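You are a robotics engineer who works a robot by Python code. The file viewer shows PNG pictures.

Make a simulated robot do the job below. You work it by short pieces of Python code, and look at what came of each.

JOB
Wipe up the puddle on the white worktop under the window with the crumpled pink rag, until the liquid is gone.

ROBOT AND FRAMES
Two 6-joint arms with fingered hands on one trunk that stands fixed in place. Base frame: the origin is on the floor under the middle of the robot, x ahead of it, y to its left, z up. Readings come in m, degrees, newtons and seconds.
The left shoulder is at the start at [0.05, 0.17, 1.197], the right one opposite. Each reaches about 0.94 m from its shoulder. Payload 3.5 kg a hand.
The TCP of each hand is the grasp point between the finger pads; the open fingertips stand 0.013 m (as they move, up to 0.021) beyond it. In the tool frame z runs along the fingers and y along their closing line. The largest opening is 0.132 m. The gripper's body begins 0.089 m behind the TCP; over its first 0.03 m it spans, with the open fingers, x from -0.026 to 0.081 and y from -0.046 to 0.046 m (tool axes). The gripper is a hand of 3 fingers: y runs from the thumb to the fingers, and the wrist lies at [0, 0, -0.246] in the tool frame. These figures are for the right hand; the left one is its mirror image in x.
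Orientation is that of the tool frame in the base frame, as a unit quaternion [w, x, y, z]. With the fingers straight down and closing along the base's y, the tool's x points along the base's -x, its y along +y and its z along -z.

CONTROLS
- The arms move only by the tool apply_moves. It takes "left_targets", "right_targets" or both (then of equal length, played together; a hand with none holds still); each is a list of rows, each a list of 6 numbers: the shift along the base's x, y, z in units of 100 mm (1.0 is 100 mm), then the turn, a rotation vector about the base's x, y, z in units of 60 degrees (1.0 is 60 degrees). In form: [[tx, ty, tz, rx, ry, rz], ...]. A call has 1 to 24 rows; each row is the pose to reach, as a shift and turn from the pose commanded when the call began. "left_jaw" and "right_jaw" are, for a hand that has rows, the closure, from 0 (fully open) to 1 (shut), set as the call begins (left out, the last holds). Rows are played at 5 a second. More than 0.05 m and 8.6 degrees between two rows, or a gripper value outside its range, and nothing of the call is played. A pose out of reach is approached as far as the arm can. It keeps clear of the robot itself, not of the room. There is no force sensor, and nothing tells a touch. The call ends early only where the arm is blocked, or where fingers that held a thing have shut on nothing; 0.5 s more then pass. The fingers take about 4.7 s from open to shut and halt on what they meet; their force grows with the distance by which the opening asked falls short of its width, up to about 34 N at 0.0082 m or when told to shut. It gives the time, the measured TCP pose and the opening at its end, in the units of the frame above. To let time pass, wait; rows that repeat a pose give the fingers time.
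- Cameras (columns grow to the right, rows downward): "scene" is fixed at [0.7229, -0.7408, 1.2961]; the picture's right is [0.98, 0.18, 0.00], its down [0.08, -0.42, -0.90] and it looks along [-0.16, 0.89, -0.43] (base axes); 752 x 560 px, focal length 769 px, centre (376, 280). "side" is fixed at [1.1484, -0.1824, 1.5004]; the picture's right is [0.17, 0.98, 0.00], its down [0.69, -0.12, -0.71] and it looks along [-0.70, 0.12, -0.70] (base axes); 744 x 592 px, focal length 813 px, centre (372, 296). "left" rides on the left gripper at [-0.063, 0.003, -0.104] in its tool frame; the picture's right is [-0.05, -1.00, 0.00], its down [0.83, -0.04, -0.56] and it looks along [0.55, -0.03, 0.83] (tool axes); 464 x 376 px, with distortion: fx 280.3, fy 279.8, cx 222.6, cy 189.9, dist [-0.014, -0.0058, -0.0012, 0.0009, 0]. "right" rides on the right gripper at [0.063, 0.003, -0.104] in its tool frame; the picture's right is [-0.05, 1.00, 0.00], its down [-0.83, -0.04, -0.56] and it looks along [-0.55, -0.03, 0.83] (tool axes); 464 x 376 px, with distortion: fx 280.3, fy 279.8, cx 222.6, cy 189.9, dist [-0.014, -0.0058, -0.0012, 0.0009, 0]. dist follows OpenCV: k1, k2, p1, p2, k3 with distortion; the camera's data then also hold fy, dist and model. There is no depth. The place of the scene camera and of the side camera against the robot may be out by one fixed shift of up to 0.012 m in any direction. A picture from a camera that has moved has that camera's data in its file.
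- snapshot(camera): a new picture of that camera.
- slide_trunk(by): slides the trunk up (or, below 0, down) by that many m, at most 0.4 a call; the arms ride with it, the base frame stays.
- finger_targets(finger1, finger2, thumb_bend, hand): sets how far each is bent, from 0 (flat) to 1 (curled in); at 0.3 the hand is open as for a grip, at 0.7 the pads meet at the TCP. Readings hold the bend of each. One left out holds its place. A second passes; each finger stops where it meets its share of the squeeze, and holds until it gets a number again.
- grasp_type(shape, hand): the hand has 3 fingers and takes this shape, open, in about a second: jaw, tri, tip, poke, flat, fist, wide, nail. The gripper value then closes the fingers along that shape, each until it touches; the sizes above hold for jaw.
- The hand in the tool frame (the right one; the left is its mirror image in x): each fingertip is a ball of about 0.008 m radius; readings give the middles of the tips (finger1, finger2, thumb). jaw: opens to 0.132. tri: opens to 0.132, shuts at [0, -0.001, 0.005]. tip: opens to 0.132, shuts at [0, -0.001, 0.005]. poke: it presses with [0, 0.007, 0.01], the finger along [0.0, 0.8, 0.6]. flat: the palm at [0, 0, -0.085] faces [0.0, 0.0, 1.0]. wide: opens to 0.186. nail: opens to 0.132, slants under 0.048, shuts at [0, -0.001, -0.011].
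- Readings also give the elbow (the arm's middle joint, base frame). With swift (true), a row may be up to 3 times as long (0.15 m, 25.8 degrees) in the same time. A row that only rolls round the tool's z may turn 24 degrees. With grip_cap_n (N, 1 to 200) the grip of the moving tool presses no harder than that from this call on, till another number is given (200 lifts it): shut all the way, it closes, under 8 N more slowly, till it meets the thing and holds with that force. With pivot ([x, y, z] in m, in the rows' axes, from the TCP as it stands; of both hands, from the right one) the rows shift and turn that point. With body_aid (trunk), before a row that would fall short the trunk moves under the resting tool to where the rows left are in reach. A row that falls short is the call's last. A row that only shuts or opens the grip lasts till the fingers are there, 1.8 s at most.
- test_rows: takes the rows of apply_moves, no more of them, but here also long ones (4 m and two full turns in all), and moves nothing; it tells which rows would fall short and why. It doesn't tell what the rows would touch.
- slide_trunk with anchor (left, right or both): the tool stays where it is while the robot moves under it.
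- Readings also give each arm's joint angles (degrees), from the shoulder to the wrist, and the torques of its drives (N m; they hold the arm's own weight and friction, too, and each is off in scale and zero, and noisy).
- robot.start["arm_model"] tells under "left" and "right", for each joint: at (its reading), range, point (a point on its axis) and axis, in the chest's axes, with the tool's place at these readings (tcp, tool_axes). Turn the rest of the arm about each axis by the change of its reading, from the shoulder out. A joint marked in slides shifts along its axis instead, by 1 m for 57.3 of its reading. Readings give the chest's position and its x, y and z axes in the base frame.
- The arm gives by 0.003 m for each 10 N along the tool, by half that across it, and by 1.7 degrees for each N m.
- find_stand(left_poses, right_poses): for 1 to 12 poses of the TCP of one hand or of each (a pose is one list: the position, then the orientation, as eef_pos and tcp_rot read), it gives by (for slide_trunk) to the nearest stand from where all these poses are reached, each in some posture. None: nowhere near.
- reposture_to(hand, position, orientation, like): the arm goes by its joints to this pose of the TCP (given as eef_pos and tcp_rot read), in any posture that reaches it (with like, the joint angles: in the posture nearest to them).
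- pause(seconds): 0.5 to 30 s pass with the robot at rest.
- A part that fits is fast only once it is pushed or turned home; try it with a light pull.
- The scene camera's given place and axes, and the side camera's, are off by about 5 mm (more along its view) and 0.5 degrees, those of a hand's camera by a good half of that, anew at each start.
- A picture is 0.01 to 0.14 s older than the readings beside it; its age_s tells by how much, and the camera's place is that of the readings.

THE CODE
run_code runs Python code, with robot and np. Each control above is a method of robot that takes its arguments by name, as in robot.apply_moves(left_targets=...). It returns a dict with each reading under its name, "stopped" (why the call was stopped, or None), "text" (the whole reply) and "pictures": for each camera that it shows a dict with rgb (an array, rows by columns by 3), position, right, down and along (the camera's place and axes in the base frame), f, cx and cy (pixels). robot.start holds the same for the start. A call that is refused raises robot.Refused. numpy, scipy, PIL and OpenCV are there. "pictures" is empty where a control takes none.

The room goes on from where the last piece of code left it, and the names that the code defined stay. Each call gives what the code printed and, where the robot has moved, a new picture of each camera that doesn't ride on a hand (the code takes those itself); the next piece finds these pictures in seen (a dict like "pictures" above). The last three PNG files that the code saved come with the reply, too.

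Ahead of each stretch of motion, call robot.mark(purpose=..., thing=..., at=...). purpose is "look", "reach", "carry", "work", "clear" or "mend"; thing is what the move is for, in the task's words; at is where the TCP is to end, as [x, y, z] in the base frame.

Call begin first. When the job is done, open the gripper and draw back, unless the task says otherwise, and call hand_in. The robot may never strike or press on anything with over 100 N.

Request:
begin()

```text
The code runs in /workdir/runs/start0.
time: 0.0
left_eef_pos: [0.5356, 0.1192, 1.1165]
left_tcp_rot: [-0.001, 0.0, 1.0, 0.0]
left_grip_width: 0.1319
left_shape: jaw
left_bend: [0.3, 0.3, 0.3]
left_fingertips: [[-0.0122, 0.0743, 0.0051], [0.0123, 0.0741, 0.0048], [0.0001, -0.0748, 0.0038]]
left_joint angles: [-5.8, 108.9, 0.0, 5.5, 0.0, -108.9, 95.8]
left_joint torques: [0.16, 12.45, -0.21, 6.66, 0.1, -0.06, 0.03]
left_elbow: [0.4403, 0.1324, 1.3322]
right_eef_pos: [0.5121, -0.3145, 1.1324]
right_tcp_rot: [0.0, 0.0, 1.0, 0.0]
right_grip_width: 0.1319
right_shape: jaw
right_bend: [0.3, 0.3, 0.3]
right_fingertips: [[0.0117, 0.0736, 0.0048], [-0.0117, 0.0735, 0.0053], [-0.0006, -0.0753, 0.0044]]
right_joint angles: [17.4, 110.6, 0.0, 5.6, 0.0, -110.6, -107.3]
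right_joint torques: [1.14, 10.25, -0.45, 8.16, 0.08, 0.0, -0.09]
right_elbow: [0.4222, -0.2871, 1.3429]
trunk travel left (down, up): [-0.682, 0.028]
chest position: [-0.0, 0.0002, 1.1965]
chest axes: [[1.0, -0.0002, -0.0001], [0.0002, 1.0, 0.0002], [0.0001, -0.0002, 1.0]]
at 0 s; pictures: scene, side
```

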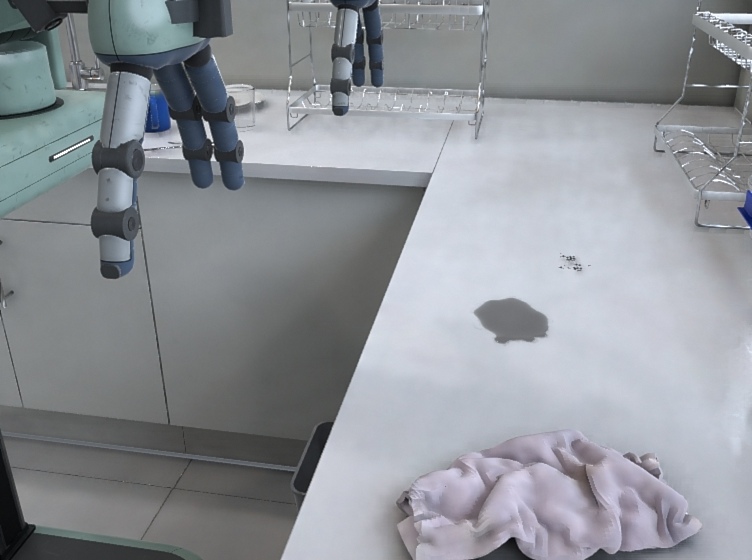

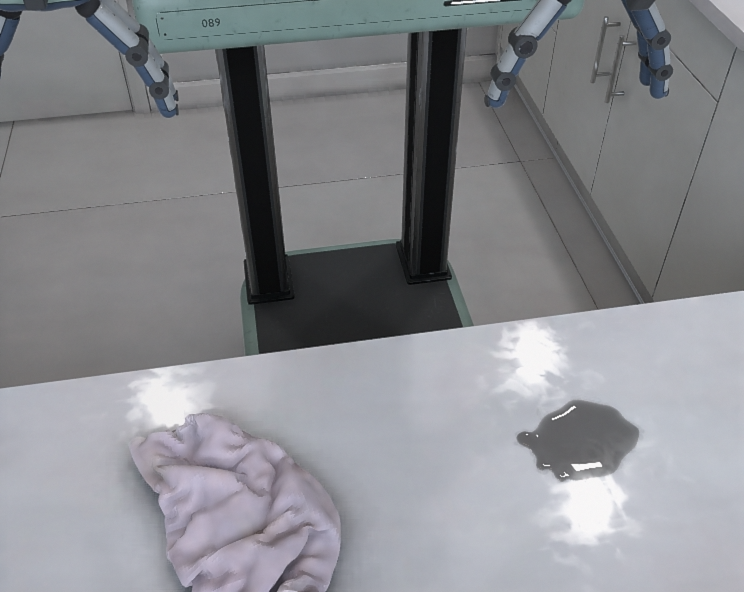

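```python
from PIL import Image
import cv2
print(robot.start.keys())
P=robot.start['pictures']
for k,v in P.items():
    print(k,{a:b for a,b in v.items() if a!='rgb'})
def ray(p,u,v):
    if 'dist' in p and p['dist'] is not None:
        K=np.array([[p['f'],0,p['cx']],[0,p.get('fy',p['f']),p['cy']],[0,0,1]])
        x,y=cv2.undistortPoints(np.array([[[u,v]]],float),K,np.array(p['dist'],float))[0,0]
    else:
        x,y=(u-p['cx'])/p['f'],(v-p['cy'])/p['f']
    d=np.array(p['along'])+x*np.array(p['right'])+y*np.array(p['down'])
    return np.array(p['position']),d/np.linalg.norm(d)
def onz(p,u,v,z):
    o,d=ray(p,u,v); return o+d*(z-o[2])/d[2]
def tri(*obs):
    A=np.zeros((3,3));b=np.zeros(3);R=[]
    for p,u,v in obs:
        o,d=ray(p,u,v);M=np.eye(3)-np.outer(d,d);A+=M;b+=M@o;R.append((o,M))
    x=np.linalg.solve(A,b)
    return x,[np.linalg.norm(M@(x-o)) for o,M in R]
def proj(p,X):
    X=np.array(X)-np.array(p['position'])
    c=np.array([X@np.array(p['right']),X@np.array(p['down']),X@np.array(p['along'])])
    if 'dist' in p and p['dist'] is not None:
        K=np.array([[p['f'],0,p['cx']],[0,p.get('fy',p['f']),p['cy']],[0,0,1]])
        return cv2.projectPoints(c[None],np.zeros(3),np.zeros(3),K,np.array(p['dist'],float))[0][0,0]
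    return np.array([p['cx']+p['f']*c[0]/c[2],p['cy']+p['f']*c[1]/c[2]])
def save(p,name,box=None,s=2):
    im=Image.fromarray(p['rgb'])
    if box: im=im.crop(box)
    im.resize((int(im.width*s),int(im.height*s)),Image.BICUBIC).save(name)
r=robot.snapshot(camera='right'); pr0=r['pictures']['right']
l=robot.snapshot(camera='left'); pl0=l['pictures']['left']
print({a:b for a,b in pr0.items() if a!='rgb'})
Image.fromarray(np.hstack([pl0['rgb'],pr0['rgb']])).resize((464*3,564)).save('hands.png')
save(P['scene'],'sc.png',(360,230,752,560),3)
save(P['side'],'si.png',(80,330,700,592),2.2)
print(robot.start['arm_model'])
```

```text
dict_keys(['stopped', 'text', 'time', 'left_eef_pos', 'left_tcp_rot', 'left_grip_width', 'left_shape', 'left_bend', 'left_fingertips', 'left_joint angles', 'left_joint torques', 'left_elbow', 'right_eef_pos', 'right_tcp_rot', 'right_grip_width', 'right_shape', 'right_bend', 'right_fingertips', 'right_joint angles', 'right_joint torques', 'right_elbow', 'trunk travel left (down, up)', 'chest position', 'chest axes', 'pictures', 'arm_model'])
scene {'position': array([ 0.7229, -0.7408,  1.2961]), 'right': array([0.9833, 0.1821, 0.    ]), 'down': array([ 0.078 , -0.4215, -0.9035]), 'along': array([-0.1645,  0.8884, -0.4287]), 'f': 769.3, 'cx': 376.0, 'cy': 280.0, 'age_s': 0.081}
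right {'position': array([ 0.4488, -0.3122,  1.2361]), 'right': array([0.0525, 0.9986, 0.0012]), 'down': array([ 0.8305, -0.0443,  0.5553]), 'along': array([ 0.5545, -0.0282, -0.8317]), 'f': 280.3, 'cx': 222.6, 'cy': 189.9, 'fy': 279.8, 'dist': array([-0.014 , -0.0058, -0.0012,  0.0009,  0.    ]), 'model': 'radial', 'age_s': 0.04}
left {'position': array([0.5992, 0.1228, 1.2228]), 'right': array([ 5.260e-02, -9.986e-01, -5.000e-04]), 'down': array([-0.8306, -0.044 ,  0.5551]), 'along': array([-0.5544, -0.0288, -0.8318]), 'f': 280.3, 'cx': 222.6, 'cy': 189.9, 'fy': 279.8, 'dist': array([-0.014 , -0.0058, -0.0012,  0.0009,  0.    ]), 'model': 'radial', 'age_s': 0.025}
side {'position': array([ 1.1484, -0.1824,  1.5004]), 'right': array([0.1744, 0.9847, 0.    ]), 'down': array([ 0.6902, -0.1223, -0.7132]), 'along': array([-0.7023,  0.1244, -0.701 ]), 'f': 813.3, 'cx': 372.0, 'cy': 296.0, 'age_s': 0.107}
{'position': array([ 0.4488, -0.3122,  1.2361]), 'right': array([0.0525, 0.9986, 0.0012]), 'down': array([ 0.8305, -0.0443,  0.5553]), 'along': array([ 0.5545, -0.0282, -0.8317]), 'f': 280.3, 'cx': 222.6, 'cy': 189.9, 'fy': 279.8, 'dist': array([-0.014 , -0.0058, -0.0012,  0.0009,  0.    ]), 'model': 'radial', 'age_s': 0.04}
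{'left': {'at': [-5.83, 108.92, 0.01, 5.5, 0.0, -108.92, 95.81], 'range': [[-107.0, 107.0], [38.0, 138.0], [0.0, 0.0], [0.0, 16.0], [-164.0, 164.0], [-115.0, 115.0], [-172.0, 172.0]], 'point': [[0.0499, 0.1702, -0.1293], [0.0499, 0.1703, 0.0007], [0.3322, 0.1415, 0.098], [0.4413, 0.1304, 0.1356], [0.4413, 0.1304, 0.1356], [0.5354, 0.1208, 0.168], [0.5354, 0.1208, 0.103]], 'axis': [[-0.0001, 0.0002, 1.0], [-0.1015, -0.9948, 0.0002], [0.0, 0.0, 0.0], [0.9411, -0.096, 0.3244], [-0.9411, 0.096, -0.3244], [-0.1015, -0.9948, 0.0002], [-0.0001, 0.0002, 1.0]], 'slides': [False, False, False, True, False, False, False], 'tcp': [0.5354, 0.1207, -0.0783], 'tool_axes': [[-1.0, 0.0002, -0.0001], [0.0002, 1.0, -0.0002], [0.0001, -0.0002, -1.0]]}, 'right': {'at': [17.35, 110.56, 0.0, 5.6, 0.0, -110.56, -107.34], 'range': [[-107.0, 107.0], [38.0, 138.0], [0.0, 0.0], [0.0, 16.0], [-164.0, 164.0], [-115.0, 115.0], [-172.0, 172.0]], 'point': [[0.0499, -0.1698, -0.1293], [0.0499, -0.1697, 0.0007], [0.318, -0.2535, 0.1062], [0.4233, -0.2864, 0.1475], [0.4233, -0.2864, 0.1475], [0.5126, -0.3143, 0.1827], [0.5126, -0.3143, 0.1177]], 'axis': [[0.0001, -0.0002, -1.0], [-0.2982, -0.9545, 0.0002], [0.0, 0.0, 0.0], [0.8937, -0.2792, 0.3514], [0.8937, -0.2792, 0.3514], [-0.2983, -0.9545, 0.0002], [0.0, -0.0003, -1.0]], 'slides': [False, False, False, True, False, False, False], 'tcp': [0.5126, -0.3143, -0.0637], 'tool_axes': [[-1.0, 0.0002, 0.0], [0.0002, 1.0, -0.0003], [0.0, -0.0003, -1.0]]}}
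at 0 s; pictures: hands.png, sc.png, si.png
```

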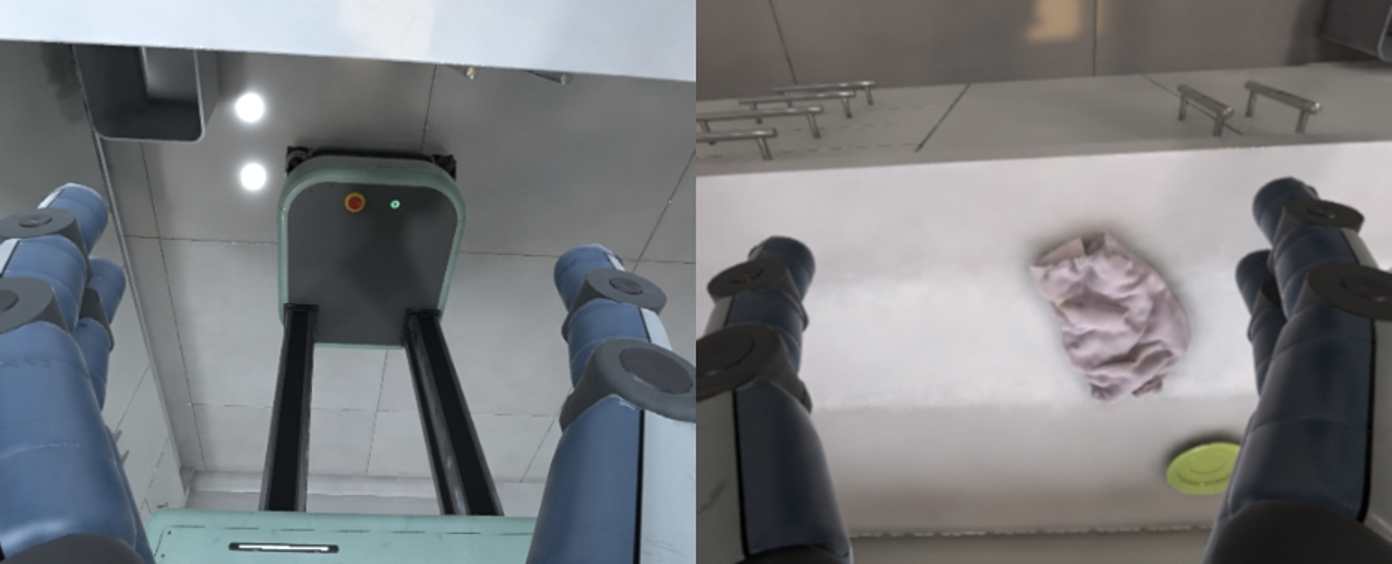

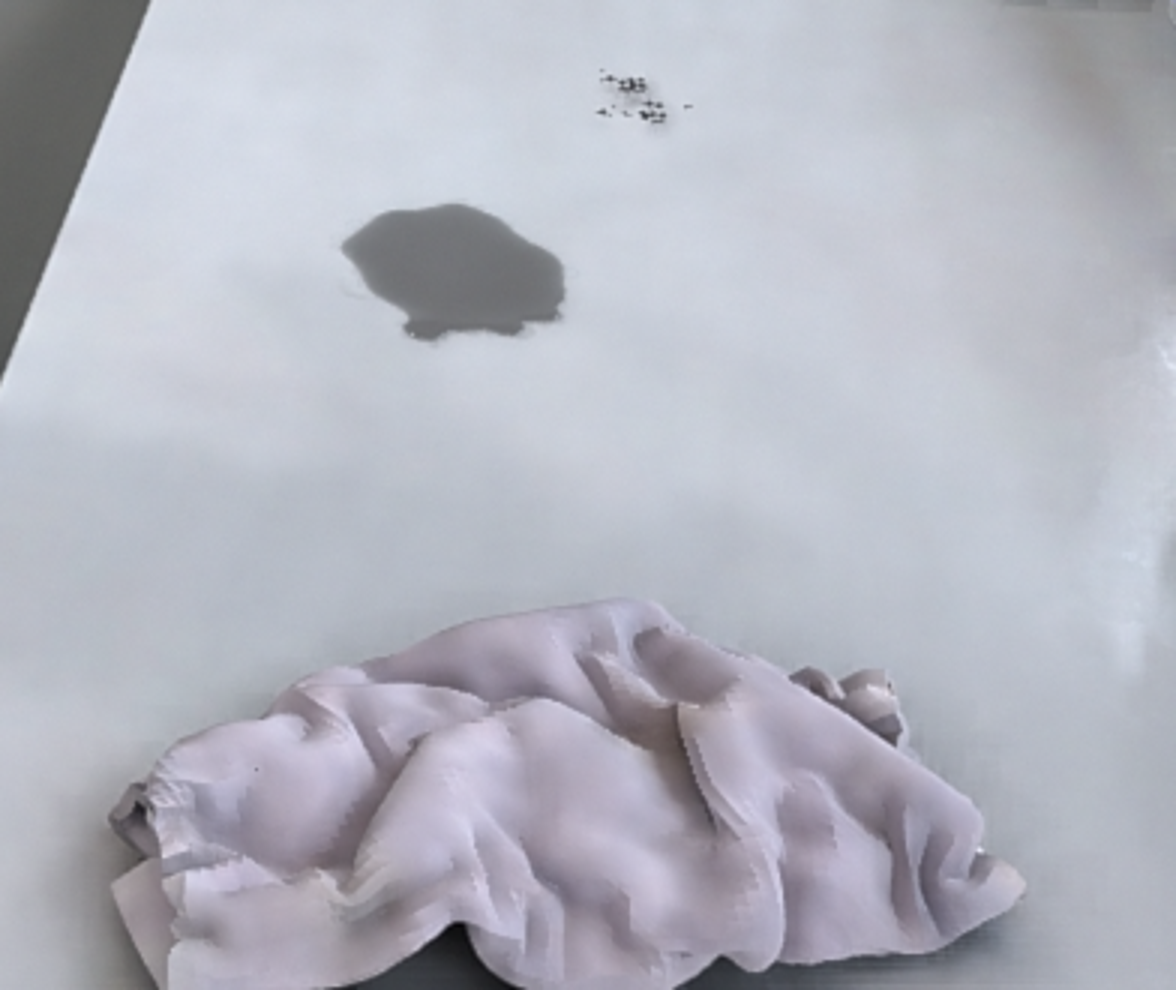

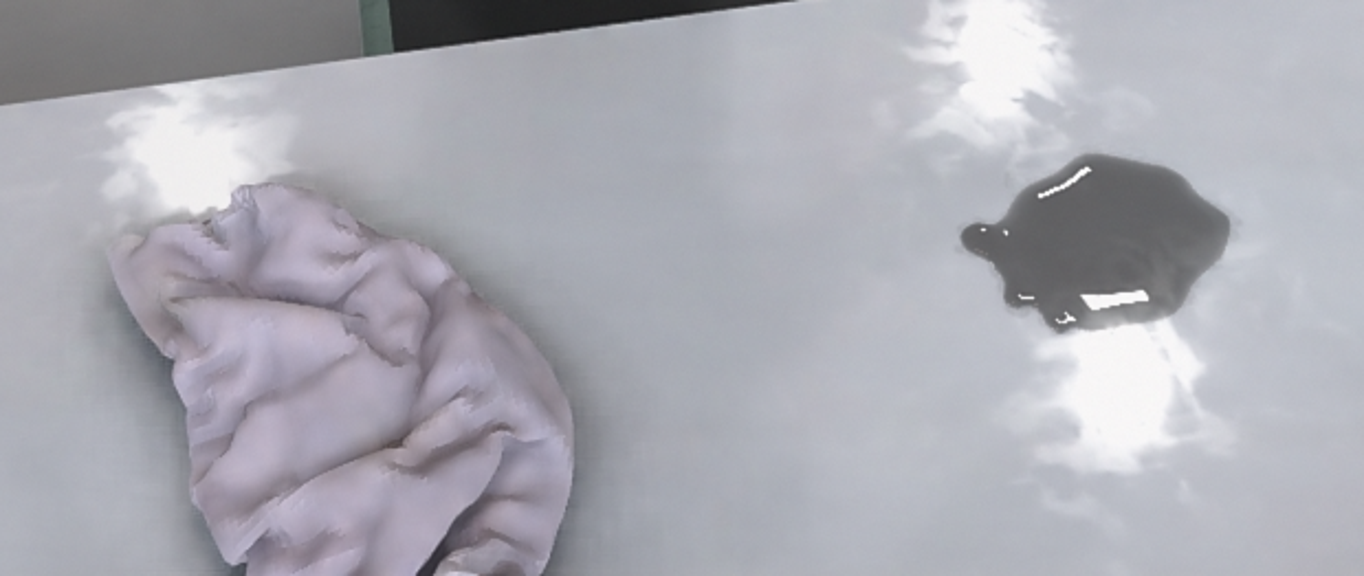

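```python
sc0,si0=P['scene'],P['side']
def contour(p,box,thr):
    g=cv2.cvtColor(p['rgb'],cv2.COLOR_RGB2GRAY)
    m=np.zeros_like(g); x0,y0,x1,y1=box
    m[y0:y1,x0:x1]=(g[y0:y1,x0:x1]<thr)
    cs,_=cv2.findContours(m,cv2.RETR_EXTERNAL,cv2.CHAIN_APPROX_NONE)
    return max(cs,key=cv2.contourArea)[:,0,:]
c1=contour(sc0,(460,285,565,355),150); c2=contour(si0,(505,390,650,490),145)
from scipy.spatial import cKDTree
for z in np.arange(0.84,0.96,0.01):
    a=np.array([onz(sc0,u,v,z) for u,v in c1]); b=np.array([onz(si0,u,v,z) for u,v in c2])
    print(round(z,3),a.min(0)[:2].round(3),a.max(0)[:2].round(3),b.min(0)[:2].round(3),b.max(0)[:2].round(3),cKDTree(a).query(b)[0].mean().round(4))
# edge
for z in (0.88,0.9,0.92):
    print(z,onz(sc0,283,558,z),onz(sc0,430,180,z),onz(si0,0,388,z),onz(si0,743,291,z),onz(pr0,0,117,z),onz(pr0,463,94,z),onz(pl0,0,26,z),onz(pl0,463,54,z))
save(pr0,'pr.png',(200,135,350,285),7)
```

```text
0.84 [0.689 0.061] [0.778 0.183] [0.672 0.04 ] [0.762 0.162] 0.016
0.85 [0.69  0.043] [0.777 0.163] [0.68  0.036] [0.768 0.156] 0.0095
0.86 [0.69  0.026] [0.776 0.142] [0.687 0.033] [0.774 0.151] 0.006
0.87 [0.691 0.008] [0.775 0.122] [0.694 0.03 ] [0.78  0.146] 0.0107
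0.88 [ 0.692 -0.009] [0.774 0.102] [0.701 0.026] [0.786 0.141] 0.0198
0.89 [ 0.692 -0.027] [0.772 0.082] [0.708 0.023] [0.792 0.136] 0.029
0.9 [ 0.693 -0.044] [0.771 0.061] [0.716 0.02 ] [0.797 0.13 ] 0.0374
0.91 [ 0.694 -0.062] [0.77  0.041] [0.723 0.016] [0.803 0.125] 0.0489
0.92 [ 0.695 -0.08 ] [0.769 0.021] [0.73  0.013] [0.809 0.12 ] 0.0645
0.93 [ 0.695 -0.097] [0.767 0.001] [0.737 0.009] [0.815 0.115] 0.0806
0.94 [ 0.696 -0.115] [ 0.766 -0.02 ] [0.745 0.006] [0.821 0.109] 0.0969
0.95 [ 0.697 -0.132] [ 0.765 -0.04 ] [0.752 0.003] [0.827 0.104] 0.1135
0.88 [ 0.58229813 -0.34735963  0.88      ] [0.58170574 0.53718545 0.88      ] [ 0.58965447 -0.45211745  0.88      ] [0.59000976 0.32910143 0.88      ] [ 0.55556298 -0.61100269  0.88      ] [ 0.55747263 -0.0145385   0.88      ] [0.56925984 0.36098099 0.88      ] [ 0.56847624 -0.14922975  0.88      ]
0.9 [ 0.58905621 -0.36627049  0.9       ] [0.58849229 0.47575861 0.9       ] [ 0.6076669 -0.4434225  0.9      ] [0.60801073 0.31261202 0.9       ] [ 0.54956674 -0.59422074  0.9       ] [ 0.55136914 -0.03125636  0.9       ] [0.57100664 0.34708478 0.9       ] [ 0.57026876 -0.1333587   0.9       ]
0.92 [ 0.59581429 -0.38518134  0.92      ] [0.59527885 0.41433177 0.92      ] [ 0.62567933 -0.43472754  0.92      ] [0.62601171 0.29612262 0.92      ] [ 0.54357051 -0.57743878  0.92      ] [ 0.54526565 -0.04797422  0.92      ] [0.57275344 0.33318857 0.92      ] [ 0.57206128 -0.11748766  0.92      ]
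at 0 s; pictures: pr.png
```

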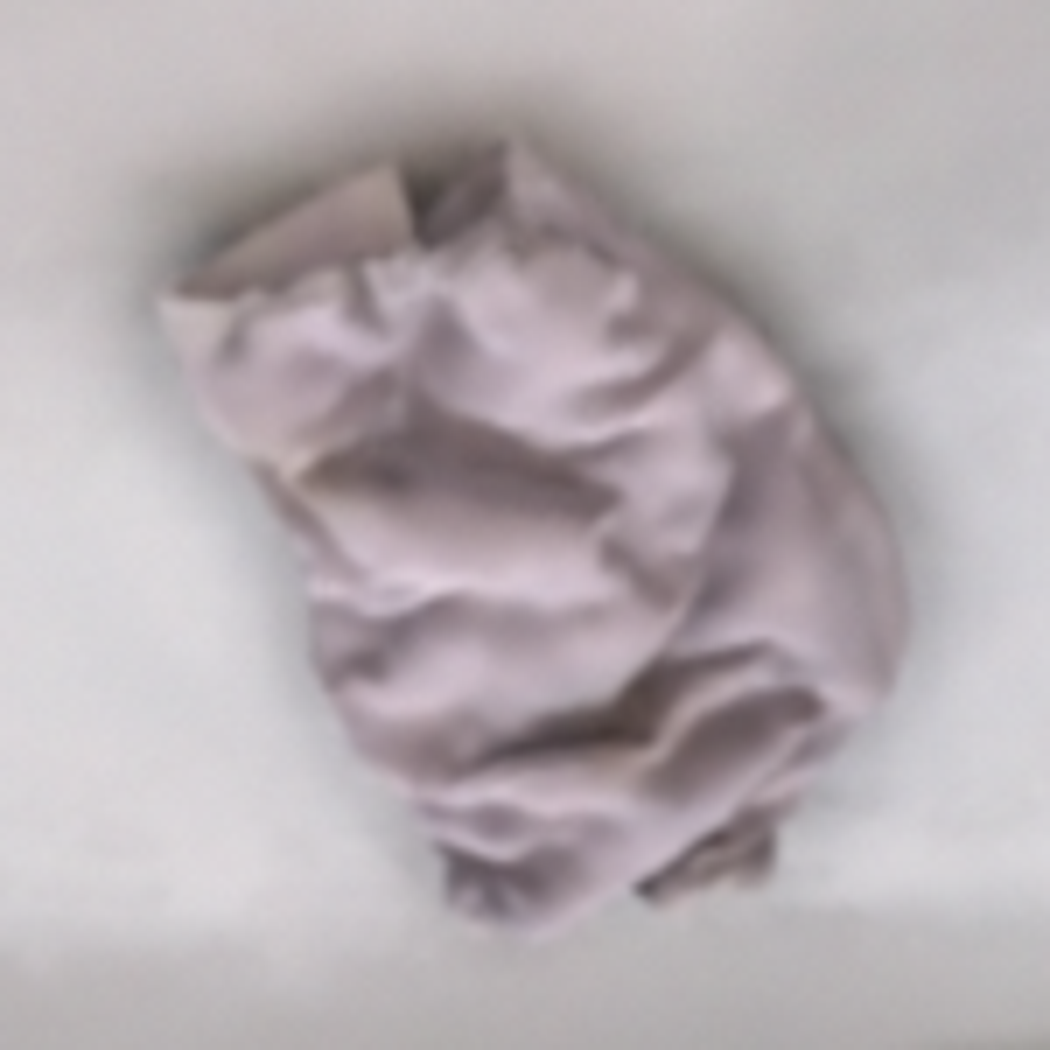

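```python
from scipy.spatial.transform import Rotation as Rot
def R_of(q): return Rot.from_quat([q[1],q[2],q[3],q[0]])
def tips(r,h): return np.array(r[h+'_eef_pos'])+R_of(r[h+'_tcp_rot']).apply(np.array(r[h+'_fingertips']))
tiles=[]
for p in (sc0,si0):
    row=[]
    for h in ('left','right'):
        for t in tips(robot.start,h):
            u,v=proj(p,t); rad=0.008*p['f']/((t-p['position'])@p['along'])
            im=Image.fromarray(p['rgb']).crop((int(u)-25,int(v)-25,int(u)+25,int(v)+25)).resize((250,250),Image.BICUBIC)
            a=np.array(im); cv2.circle(a,(int((u-int(u)+25.5)*5),int((v-int(v)+25.5)*5)),int(rad*5),(255,0,0),1)
            row.append(a); print(h,t.round(3),round(u,1),round(v,1))
    tiles.append(np.hstack(row))
Image.fromarray(np.vstack(tiles)).save('cal.png')
S=lambda u,v:(sc0,360+u/3-.33,230+v/3-.33)
D=lambda u,v:(si0,80+u/2.2-.3,330+v/2.2-.3)
H=lambda u,v:(pr0,200+u/7-.43,135+v/7-.43)
for n,o in dict(fold=[S(682,706),D(402,462),H(650,762)],corner=[D(118,238),H(165,300)],nook=[S(345,910),D(175,300),H(295,478)],tip=[S(645,635),D(508,432),H(815,705)],topc=[S(150,800),D(243,192),H(505,225)],far=[S(1022,882),H(480,920)],far2=[S(885,675),H(775,870)]).items():
    print(n,tri(*o), tri(*o[:2])[0].round(3), tri(*o[-2:])[0].round(3))
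```

```text
left [0.548 0.194 1.111] 374.3 82.7
left [0.523 0.193 1.112] 354.6 81.7
left [0.535 0.044 1.113] 336.6 108.5
right [ 0.5   -0.241  1.128] 198.3 174.5
right [ 0.524 -0.241  1.127] 229.3 177.0
right [ 0.513 -0.39   1.128] 113.5 257.1
left [0.548 0.194 1.111] 663.2 95.2
left [0.523 0.193 1.112] 651.9 81.3
left [0.535 0.044 1.113] 501.6 102.0
right [ 0.5   -0.241  1.128] 176.3 96.2
right [ 0.524 -0.241  1.127] 176.5 110.9
right [ 0.513 -0.39   1.128] -3.9 119.7
fold (array([ 0.8004026 , -0.2110557 ,  0.88676777]), [np.float64(0.0010511497706464157), np.float64(0.0014751047766007606), np.float64(0.0016664025804126392)]) [ 0.801 -0.212  0.888] [ 0.8   -0.211  0.886]
corner (array([ 0.66782873, -0.32298694,  0.87385173]), [np.float64(0.0005163610799087064), np.float64(0.0005163610799086721)]) [ 0.668 -0.323  0.874] [ 0.668 -0.323  0.874]
nook (array([ 0.71249809, -0.2970898 ,  0.88160379]), [np.float64(0.0034591455246843375), np.float64(0.002866302761255224), np.float64(0.0018760220685748198)]) [ 0.713 -0.299  0.883] [ 0.71  -0.297  0.883]
tip (array([ 0.79167554, -0.17013769,  0.87931233]), [np.float64(0.0025171600661362333), np.float64(0.0019223420221726804), np.float64(0.002461249228855306)]) [ 0.793 -0.172  0.882] [ 0.79  -0.17   0.879]
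topc (array([ 0.65654311, -0.26053851,  0.87609982]), [np.float64(0.005118030685203651), np.float64(0.009948210916722234), np.float64(0.011061912874190342)]) [ 0.662 -0.27   0.884] [ 0.653 -0.261  0.878]
far (array([ 0.88572366, -0.24324069,  0.86423384]), [np.float64(0.0038429773574556255), np.float64(0.0038429773574555175)]) [ 0.886 -0.243  0.864] [ 0.886 -0.243  0.864]
far2 (array([ 0.86217739, -0.16582625,  0.86926431]), [np.float64(0.0022760381321198743), np.float64(0.0022760381321197285)]) [ 0.862 -0.166  0.869] [ 0.862 -0.166  0.869]
at 0 s; pictures: cal.png
```

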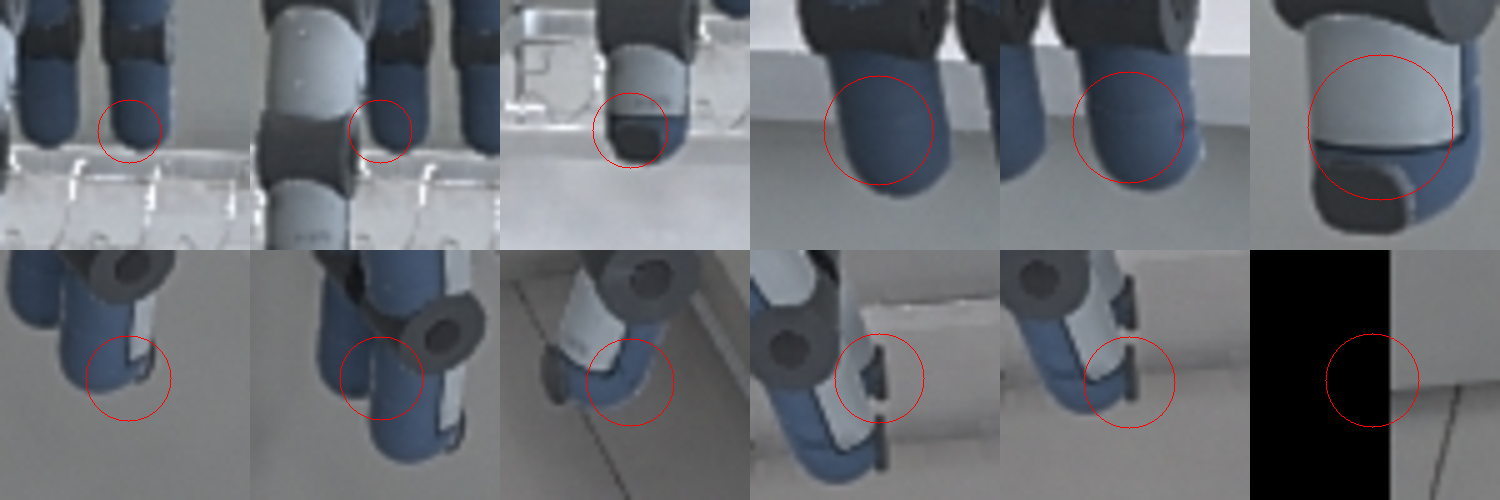

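```python
from scipy.optimize import least_squares
T=np.vstack([tips(robot.start,'left'),tips(robot.start,'right')])
osc={i:proj(sc0,T[i])+d for i,d in {0:(1.8,-2.2),1:(3.6,-2),2:(3.6,-.8),3:(3.4,2.6),4:(2.8,2.2),5:(3.6,4.6)}.items()}
osi={i:proj(si0,T[i])+d for i,d in {0:(-6,-4.6),1:(-5.8,-3.2),2:(-6.6,-2.8),4:(-8.4,-2)}.items()}
def adj(p,x):
    q=dict(p);R=Rot.from_rotvec(x[3:6]);q['position']=p['position']+x[:3]
    for k in ('right','down','along'): q[k]=R.apply(p[k])
    return q
def edgepts(p,line,n=14,w=5):
    g=cv2.GaussianBlur(cv2.cvtColor(p['rgb'],cv2.COLOR_RGB2GRAY).astype(np.float32),(0,0),0.8)
    a,b=np.array(line[0],float),np.array(line[1],float);d=(b-a)/np.linalg.norm(b-a);nn=np.array([-d[1],d[0]])
    from scipy.ndimage import map_coordinates
    out=[]
    for t in np.linspace(.03,.97,n):
        s=np.arange(-w,w,.1);pts=a+t*(b-a)+s[:,None]*nn
        v=map_coordinates(g,[pts[:,1],pts[:,0]],order=3);gr=np.abs(np.gradient(v));out.append(pts[gr.argmax()])
    return np.array(out)
E=[edgepts(sc0,((283,558),(426,190))),edgepts(si0,((0,388),(743,291))),edgepts(pr0,((0,117),(463,94))),edgepts(pl0,((0,26),(463,54)))]
corr=[[(0,)+S(682,706)[1:],(1,)+D(402,462)[1:],(2,)+H(650,762)[1:]],[(1,)+D(118,238)[1:],(2,)+H(165,300)[1:]],[(0,)+S(345,910)[1:],(1,)+D(175,300)[1:],(2,)+H(295,478)[1:]],[(0,)+S(645,635)[1:],(1,)+D(508,432)[1:],(2,)+H(815,705)[1:]]]
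def res(x):
    cams=[adj(p,x[6*i:6*i+6]) for i,p in enumerate((sc0,si0,pr0,pl0))]
    sh=x[24:27];z,ex,es=x[27:30];r=[]
    for i in range(2): r+=list((x[6*i:6*i+3]-sh)/.004)+list(x[6*i+3:6*i+6]/.006)
    for i in (2,3): r+=list((x[6*i:6*i+3])/.002)+list(x[6*i+3:6*i+6]/.004)
    r+=list(sh/.006)
    for c,o in zip(cams,(osc,osi)):
        for i,uv in o.items(): r+=list((proj(c,T[i])-uv)/1.5)
    for c,e in zip(cams,E):
        for u,v in e:
            X=onz(c,u,v,z); r.append(np.clip((X[0]-ex-es*X[1])/.0015,-2,2))
    a=np.array([onz(cams[0],u,v,z) for u,v in c1]); b=np.array([onz(cams[1],u,v,z) for u,v in c2])
    for ang in np.arange(0,360,45):
        d=np.array([np.cos(np.radians(ang)),np.sin(np.radians(ang)),0]); r.append(((a@d).max()-(b@d).max())/.002)
    for o in corr: r+=[e/.002 for e in tri(*[(cams[i],u,v) for i,u,v in o])[1]]
    return np.array(r)
x0=np.zeros(30);x0[27:29]=.855,.567
s=least_squares(res,x0,x_scale=.005);X=s.x
print(X.round(4),s.cost,np.sqrt(np.diag(np.linalg.inv(s.jac.T@s.jac)))[27:])
cams=[adj(p,X[6*i:6*i+6]) for i,p in enumerate((sc0,si0,pr0,pl0))]
ZT=X[27]
for c,e in zip(cams,E): print(np.array([onz(c,u,v,ZT)[0] for u,v in e]).round(3))
def projN(p,Xs):
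    Y=Xs.reshape(-1,3)-p['position'];c=np.stack([Y@p['right'],Y@p['down'],Y@p['along']],1)
    x,y=c[:,0]/c[:,2],c[:,1]/c[:,2]
    if 'dist' in p:
        k1,k2,p1,p2,k3=p['dist'];r2=x*x+y*y;f=1+k1*r2+k2*r2*r2
        x,y=x*f+2*p1*x*y+p2*(r2+2*x*x),y*f+p1*(r2+2*y*y)+2*p2*x*y
    return np.stack([p['cx']+p['f']*x,p['cy']+p.get('fy',p['f'])*y],1).reshape(Xs.shape[:-1]+(2,)).astype(np.float32)
def ortho(p,z,xr=(.55,1.0),yr=(-.4,.35),res=.001,grid=True):
    xs=np.arange(xr[0],xr[1],res);ys=np.arange(yr[0],yr[1],res)
    XX,YY=np.meshgrid(xs,ys,indexing='ij');uv=projN(p,np.stack([XX,YY,XX*0+z],-1))
    im=cv2.remap(p['rgb'],uv[...,0],uv[...,1],cv2.INTER_CUBIC)
    if grid:
        for x in np.arange(np.ceil(xr[0]/.05)*.05,xr[1],.05):
            i=int(round((x-xr[0])/res));cv2.line(im,(0,i),(10,i),(255,0,0));cv2.putText(im,'%.2f'%x,(10,i+4),0,.35,(255,0,0))
            for y in np.arange(np.ceil(yr[0]/.05)*.05,yr[1],.05):
                j=int(round((y-yr[0])/res));cv2.circle(im,(j,i),1,(255,0,0));cv2.putText(im,'%.2f'%y,(j-14,10),0,.35,(255,0,0))
    return im
Image.fromarray(np.hstack([ortho(c,ZT+.02,(.6,.92),(-.38,-.1),.0006) for c in cams[:3]])).save('o.png')
Image.fromarray(np.vstack([ortho(c,ZT,(.55,1.05),(-.4,.55)) for c in cams[:2]])).save('o2.png')
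```

```text
[-2.400e-03  4.000e-03  2.800e-03 -6.100e-03  3.000e-03  1.100e-03
 -3.000e-04  5.900e-03 -1.000e-03 -2.200e-03 -2.700e-03 -1.600e-03
  2.000e-04  1.200e-03 -7.000e-04  1.800e-03  7.000e-04  3.000e-04
 -0.000e+00  0.000e+00 -0.000e+00 -1.000e-04  0.000e+00 -7.000e-04
 -1.100e-03  4.100e-03  7.000e-04  8.497e-01  5.661e-01  1.900e-03] 6.955268735172444 [0.00176119 0.00130184 0.0020075 ]
[0.566 0.566 0.566 0.566 0.566 0.566 0.566 0.566 0.566 0.566 0.566 0.567
 0.567 0.567]
[0.565 0.566 0.565 0.566 0.565 0.565 0.566 0.566 0.566 0.567 0.567 0.567
 0.567 0.567]
[0.565 0.565 0.565 0.565 0.565 0.565 0.565 0.565 0.566 0.566 0.566 0.566
 0.566 0.566]
[0.567 0.566 0.567 0.566 0.567 0.566 0.566 0.567 0.566 0.566 0.566 0.566
 0.566 0.566]
at 0 s; pictures: o.png, o2.png
```

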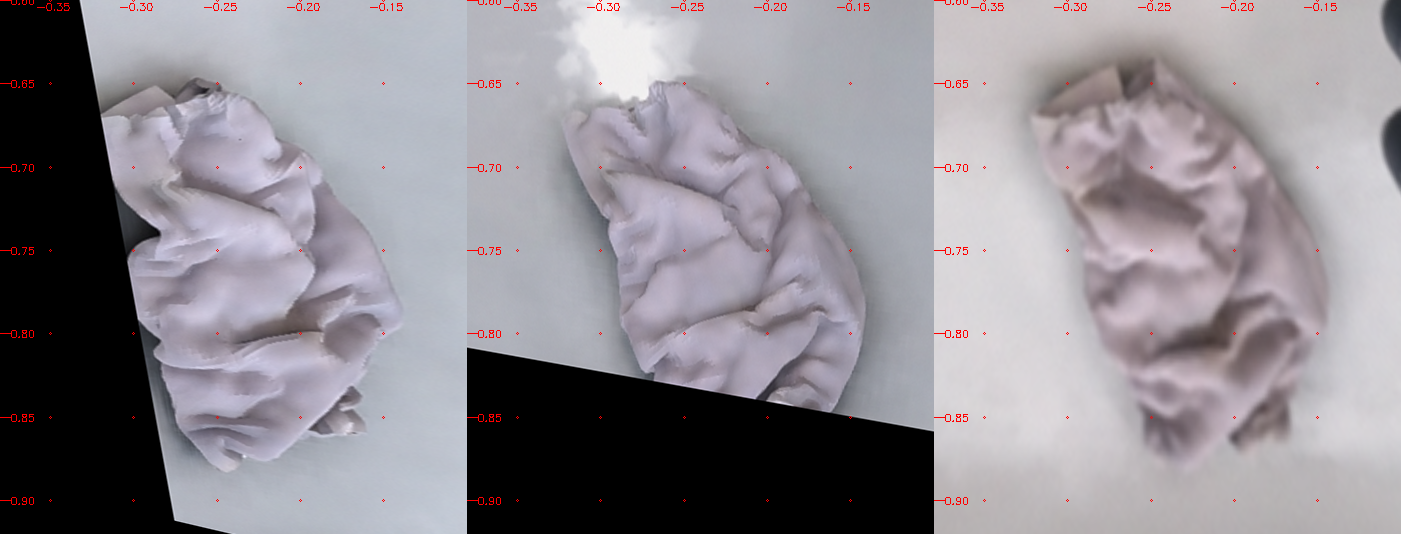

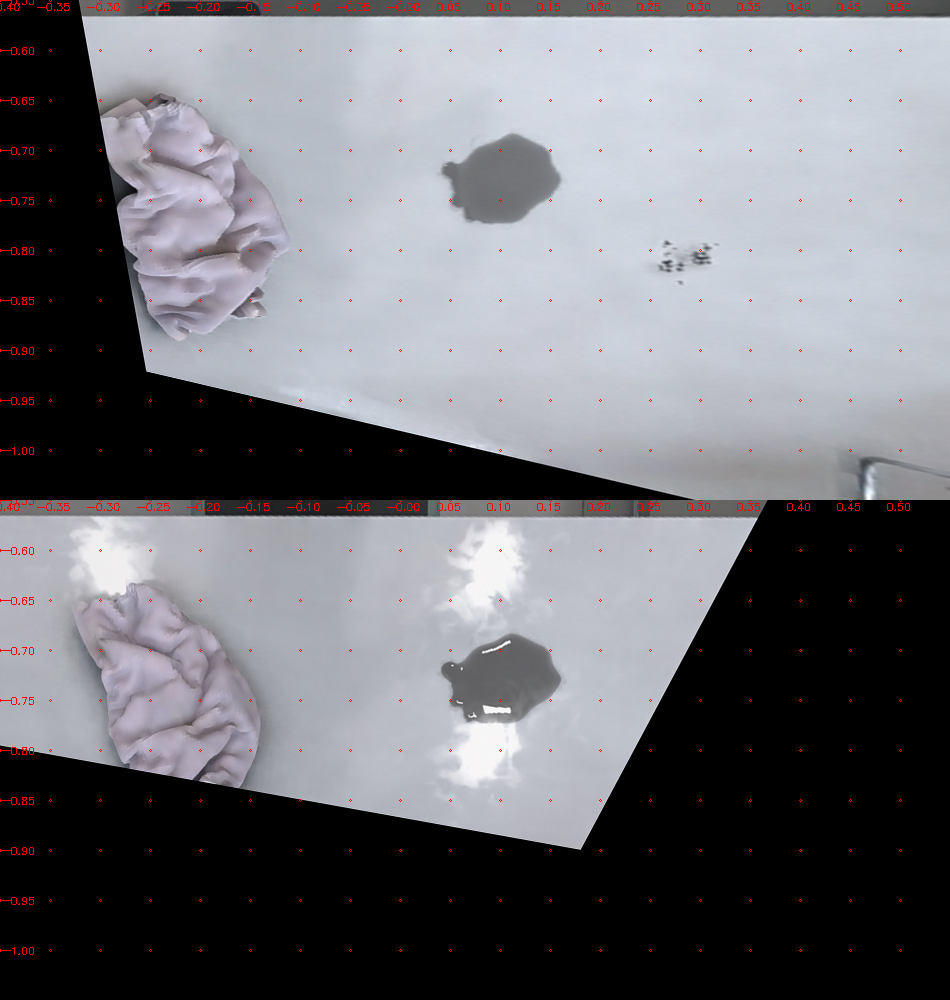

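```python
xr,yr,rs=(.62,.9),(-.35,-.12),.001
zs=np.arange(.848,.915,.001);cost=[]
def hp(im):
    g=cv2.cvtColor(im,cv2.COLOR_RGB2GRAY).astype(np.float32);g=cv2.GaussianBlur(g,(0,0),1.2);return g
def ncc(a,b,s=4.5):
    G=lambda x:cv2.GaussianBlur(x,(0,0),s)
    ma,mb=G(a),G(b);return (G(a*b)-ma*mb)/np.sqrt((G(a*a)-ma*ma+2)*(G(b*b)-mb*mb+2))
for z in zs:
    a,b,c=[hp(ortho(cm,z,xr,yr,rs,False)) for cm in cams[:3]]
    cost.append(cv2.GaussianBlur(ncc(a,b)+ncc(b,c)+ncc(a,c),(0,0),2))
cost=np.array(cost);hm=zs[cost.argmax(0)]-.85
print('     ',' '.join('%4d'%round((yr[0]+j*rs)*1000) for j in range(20,220,10)))
for i in range(20,270,10): print('%.3f'%(xr[0]+i*rs),' '.join('%4d'%round(hm[i,j]*1000) if cost.max(0)[i,j]>1.5 else '   .' for j in range(20,220,10)))
vis=cv2.applyColorMap(np.clip(hm/.06*255,0,255).astype(np.uint8),cv2.COLORMAP_JET)[...,::-1]
Image.fromarray(np.hstack([vis,ortho(cams[2],.875,xr,yr,rs)])).resize((1380,840)).save('hm.png')
R0=R_of([0,0,1,0])
def ori(yaw,tilt): return Rot.from_euler('z',yaw,degrees=True)*Rot.from_euler('y',-tilt,degrees=True)*R0
def quat(R): q=R.as_quat(); return [q[3],q[0],q[1],q[2]]
for tilt in (10,15,20,25):
    poses=[list(p)+quat(ori(22,tilt)) for p in ([.752,-.228,.872],[.752,-.228,.96],[.73,0,.872],[.73,.15,.872],[.73,.15,.93])]
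    print(tilt,robot.find_stand(right_poses=poses)['text'])
```

```text
-330 -320 -310 -300 -290 -280 -270 -260 -250 -240 -230 -220 -210 -200 -190 -180 -170 -160 -150 -140
0.640    .    .   21    6    0   -2    7   10   11    8    7    5   -2   -2    .    .    .    .    .    .
0.650    .    .    .   10    4    2    9    .    .    .   23   11    6   -1   -2    .    .    .    .    .
0.660    .    .    .    .    .    .    .    .    .   22   19   18   13   10    2   -2    .    .    .    .
0.670    .    .    .    .    .    .    .   28   30   30   20    .    .   13    8    1   -2    .    .    .
0.680    .    .   27   28   25   23   21   19   28   31   28   23    .    .   10   10   -1   -2    .    .
0.690    .    .    .    .    .   21   17   18   24   30   26   24   25   37    .   13   10   11    .    .
0.700    .    .    .   32   33   32    .   22   23   23   25   25   26    .   15   15   15   10    1   -2
0.710    .    .    .   26   33   33   32   26   25   24   23   24   26    .   17   15   24   16    0   -2
0.720    .    .    .    .   32   35   35   31   26   25   24   23   25   23   21    .    .   22    2   -2
0.730    .    .    .    .   31   34   38   37   36   31   30   30   25   23   22   21    .   28   21    4
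0.740    .    .    .    .    .   33   35   36   36   35   33   31    .   23   23   26    .   36   25   11
0.750    .    .    .    .    .    .   39   -2   29   32   34   33    .   25   28   32   29    .   26   16
0.760    .    .    .    .    .   22   23   25   27   31   34   34   29   27   27   28   30   25    .   17
0.770    .    .    .   35    .   22   23   27   28   31   32   33   28   26   27   28   30    .    .   39
0.780    .    .    .    .    .   23   24   -2   26   27   29   28   26   27   28   28   28   29    .   49
0.790    .    .    .    .    .   22   24   24   25   30   30   31   31   30   28   27   28   28    .   49
0.800    .    .    .   57    .    .   24   27   32   32   32   33   34   50   30   31   -2   21    .    .
0.810    .    .    .    .    .    .   27   30   32   32   33   36   38   37   35    .    .   31    .    2
0.820    .    .    .    .    .    .    .    .   28   29   31   34   38   36   35    .   35    .    .   14
0.830    .    .    .    .    .    .    .    .    .   -1   30   32   35   35   34    .   22    .    .   14
0.840    .   65   56   51   48   47    .    .    .   30   27   20   17   34    .    .    .    .    .    .
0.850    .    .    .    .    .    .    .    .    .    .    .    .    .    .    .    .    .    .    .    .
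0.860    .    .    .    .    .    .    .    .    .    .    .    .    .    .    .    .    .    .    .    .
0.870    .    .    .    .    .    .    .    .    .    .    .    .    .    .    .    .    .    .    .    .
0.880    .    .    .    .    .    .    .    .    .    .    .    .    .    .    .    .    .    .    .    .
10 by: None
15 by: None
20 by: None
25 by: None
at 0 s; pictures: scene, side, hm.png
```

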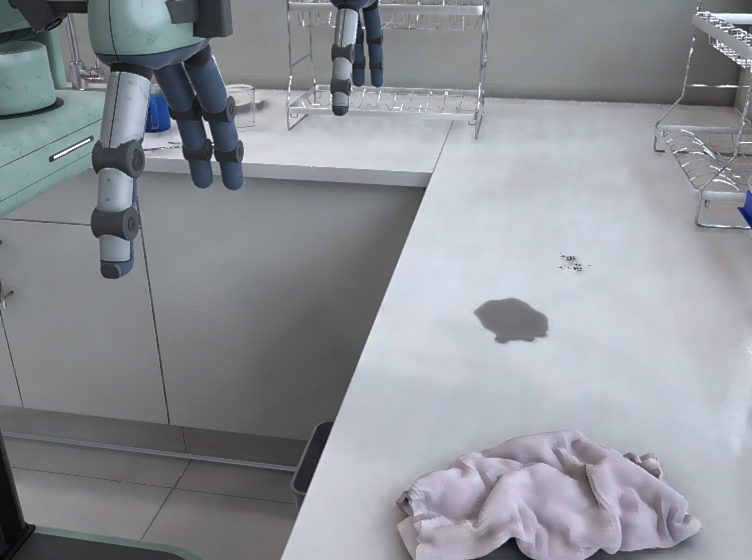

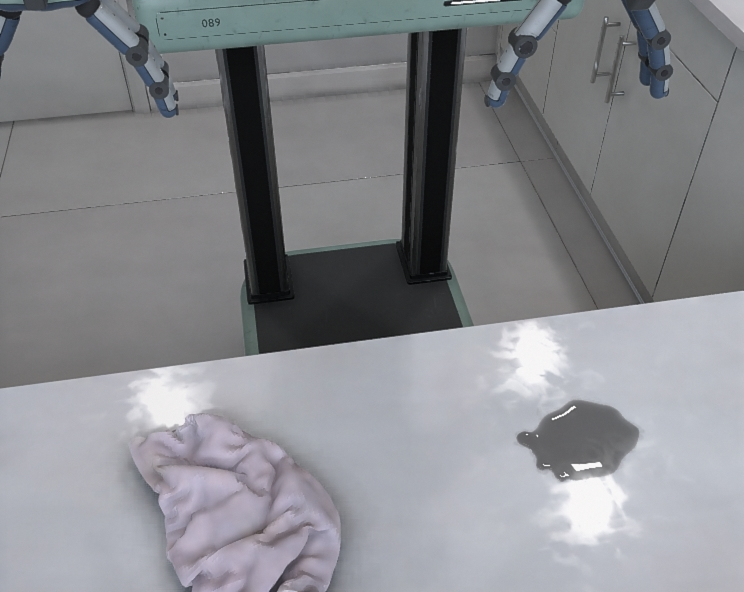

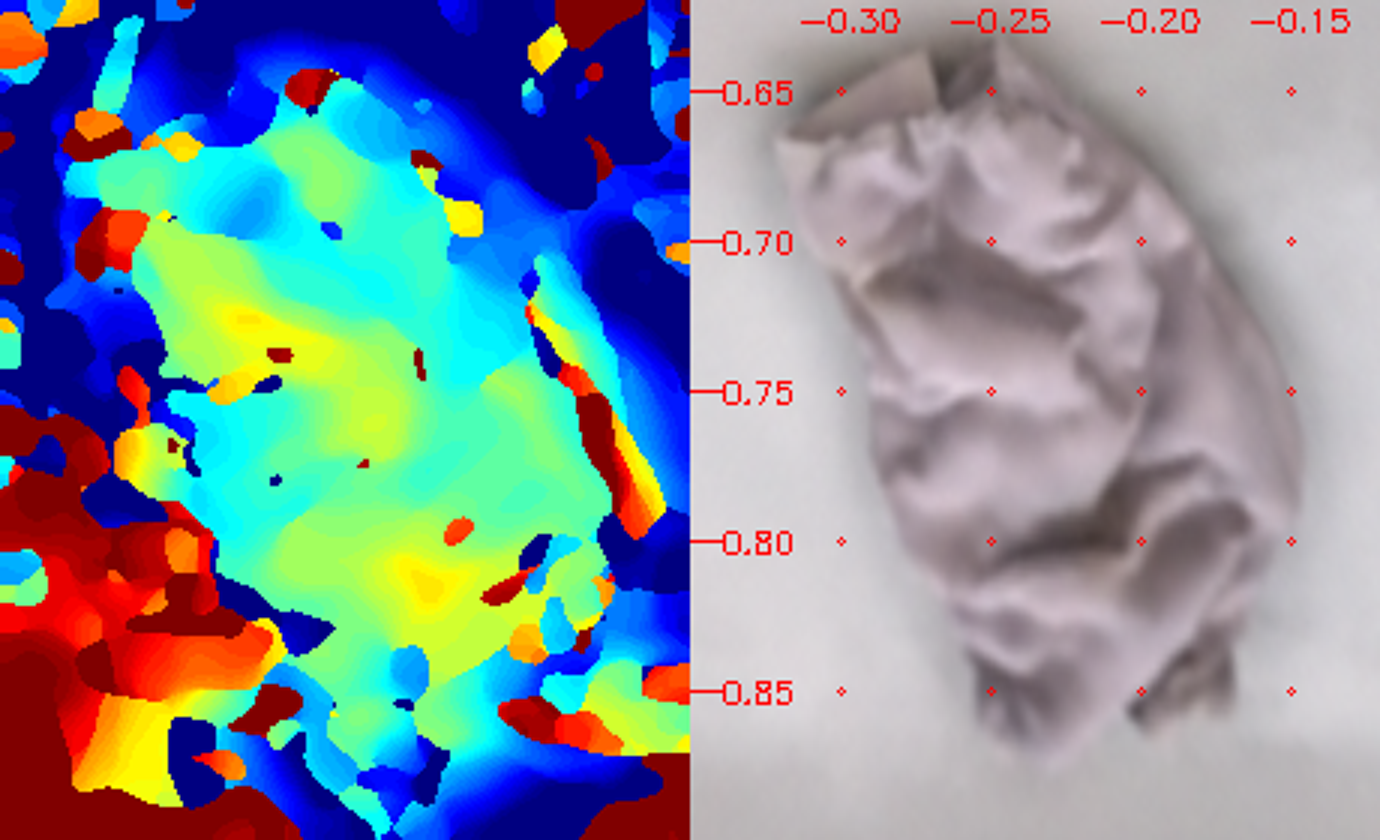

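```python
cur={h:(np.array(robot.start[h+'_eef_pos']),R_of(robot.start[h+'_tcp_rot'])) for h in ('left','right')}
def row(h,p,R):
    p0,Rc=cur[h];return list((np.array(p)-p0)*10)+list(np.degrees((R*Rc.inv()).as_rotvec())/60)
for tilt in (0,10,20,30):
    for p in ([.752,-.228,.872],[.73,0,.872],[.73,.1,.872],[.73,.15,.872]):
        print(tilt,p,robot.find_stand(right_poses=[list(p)+quat(ori(22,tilt))])['text'],'|',robot.test_rows(right_targets=[row('right',p,ori(22,tilt))])['text'])
```

```text
0 [0.752, -0.228, 0.872] by: None | right hand would fall short: row 1 (row 1: joint 3 at its end (1 is at the shoulder); short by 0.016 m and 1.0 degrees; no clear posture reaches the last pose from here; it does with the tool turned by [11.0, -28.0, 0.0] degrees about the base axes; with body_aid the robot looks for a place from which the rows are in reach)
right fingertips at the last pose, as now bent (base frame): [[0.714, -0.164, 0.867], [0.736, -0.155, 0.867], [0.781, -0.298, 0.868]]
0 [0.73, 0, 0.872] by: None | right hand would fall short: row 1 (row 1: joint 3 at its end (1 is at the shoulder); short by 0.012 m and 1.0 degrees; no clear posture reaches the last pose from here; it does with the tool turned by [6.0, -14.0, 0.0] degrees about the base axes; with body_aid the robot looks for a place from which the rows are in reach)
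right fingertips at the last pose, as now bent (base frame): [[0.692, 0.064, 0.867], [0.714, 0.073, 0.867], [0.759, -0.07, 0.868]]
0 [0.73, 0.1, 0.872] by: None | right hand would fall short: row 1 (row 1: joint 3 at its end (1 is at the shoulder); short by 0.06 m and 2.0 degrees; no clear posture reaches the last pose from here; with body_aid the robot looks for a place from which the rows are in reach)
right fingertips at the last pose, as now bent (base frame): [[0.692, 0.164, 0.867], [0.714, 0.173, 0.867], [0.759, 0.03, 0.868]]
0 [0.73, 0.15, 0.872] by: None | right hand would fall short: row 1 (row 1: the arm would meet the other arm; short by 0.122 m and 5.0 degrees; no clear posture reaches the last pose from here; with body_aid the robot looks for a place from which the rows are in reach)
right fingertips at the last pose, as now bent (base frame): [[0.692, 0.214, 0.867], [0.714, 0.223, 0.867], [0.759, 0.08, 0.868]]
10 [0.752, -0.228, 0.872] by: None | every row is in reach
right fingertips at the last pose, as now bent (base frame): [[0.715, -0.164, 0.865], [0.737, -0.155, 0.869], [0.781, -0.297, 0.868]]
10 [0.73, 0, 0.872] by: -0.1 | every row is in reach
right fingertips at the last pose, as now bent (base frame): [[0.693, 0.064, 0.865], [0.715, 0.073, 0.869], [0.759, -0.069, 0.868]]
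10 [0.73, 0.1, 0.872] by: None | right hand would fall short: row 1 (row 1: the arm would meet the other arm; short by 0.06 m and 2.0 degrees; the last pose is in reach with the trunk moved by -0.15 m; with body_aid the robot looks for a place from which the rows are in reach)
right fingertips at the last pose, as now bent (base frame): [[0.693, 0.164, 0.865], [0.715, 0.173, 0.869], [0.759, 0.031, 0.868]]
10 [0.73, 0.15, 0.872] by: None | right hand would fall short: row 1 (row 1: the arm would meet the other arm; short by 0.123 m and 5.0 degrees; no clear posture reaches the last pose from here; it does with the tool turned by [27.0, -12.0, 4.0] degrees about the base axes; with body_aid the robot looks for a place from which the rows are in reach)
right fingertips at the last pose, as now bent (base frame): [[0.693, 0.214, 0.865], [0.715, 0.223, 0.869], [0.759, 0.081, 0.868]]
20 [0.752, -0.228, 0.872] by: -0.1 | every row is in reach
right fingertips at the last pose, as now bent (base frame): [[0.716, -0.163, 0.863], [0.737, -0.155, 0.872], [0.782, -0.297, 0.868]]
20 [0.73, 0, 0.872] by: -0.1 | every row is in reach
right fingertips at the last pose, as now bent (base frame): [[0.694, 0.065, 0.863], [0.715, 0.073, 0.872], [0.76, -0.069, 0.868]]
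20 [0.73, 0.1, 0.872] by: -0.2 | right hand would fall short: row 1 (row 1: the arm would meet the other arm; short by 0.052 m and 3.0 degrees; the last pose is in reach with the trunk moved by -0.15 m; with body_aid the robot looks for a place from which the rows are in reach)
right fingertips at the last pose, as now bent (base frame): [[0.694, 0.165, 0.863], [0.715, 0.173, 0.872], [0.76, 0.031, 0.868]]
20 [0.73, 0.15, 0.872] by: None | right hand would fall short: row 1 (row 1: the arm would meet the other arm; short by 0.108 m and 6.0 degrees; no clear posture reaches the last pose from here; it does with the tool turned by [-5.0, -14.0, -4.0] degrees about the base axes; with body_aid the robot looks for a place from which the rows are in reach)
right fingertips at the last pose, as now bent (base frame): [[0.694, 0.215, 0.863], [0.715, 0.223, 0.872], [0.76, 0.081, 0.868]]
30 [0.752, -0.228, 0.872] by: -0.1 | every row is in reach
right fingertips at the last pose, as now bent (base frame): [[0.718, -0.162, 0.862], [0.737, -0.155, 0.874], [0.783, -0.297, 0.869]]
30 [0.73, 0, 0.872] by: -0.1 | every row is in reach
right fingertips at the last pose, as now bent (base frame): [[0.696, 0.066, 0.862], [0.715, 0.073, 0.874], [0.761, -0.069, 0.869]]
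30 [0.73, 0.1, 0.872] by: -0.2 | right hand would fall short: row 1 (row 1: the arm would meet the other arm; short by 0.052 m and 3.0 degrees; the last pose is in reach with the trunk moved by -0.15 m; with body_aid the robot looks for a place from which the rows are in reach)
right fingertips at the last pose, as now bent (base frame): [[0.696, 0.166, 0.862], [0.715, 0.173, 0.874], [0.761, 0.031, 0.869]]
30 [0.73, 0.15, 0.872] by: None | right hand would fall short: row 1 (row 1: the arm would meet the other arm; short by 0.116 m and 7.0 degrees; the last pose is in reach with the trunk moved by -0.4 m; with body_aid the robot looks for a place from which the rows are in reach)
right fingertips at the last pose, as now bent (base frame): [[0.696, 0.216, 0.862], [0.715, 0.223, 0.874], [0.761, 0.081, 0.869]]
at 0 s; pictures: scene, side
```

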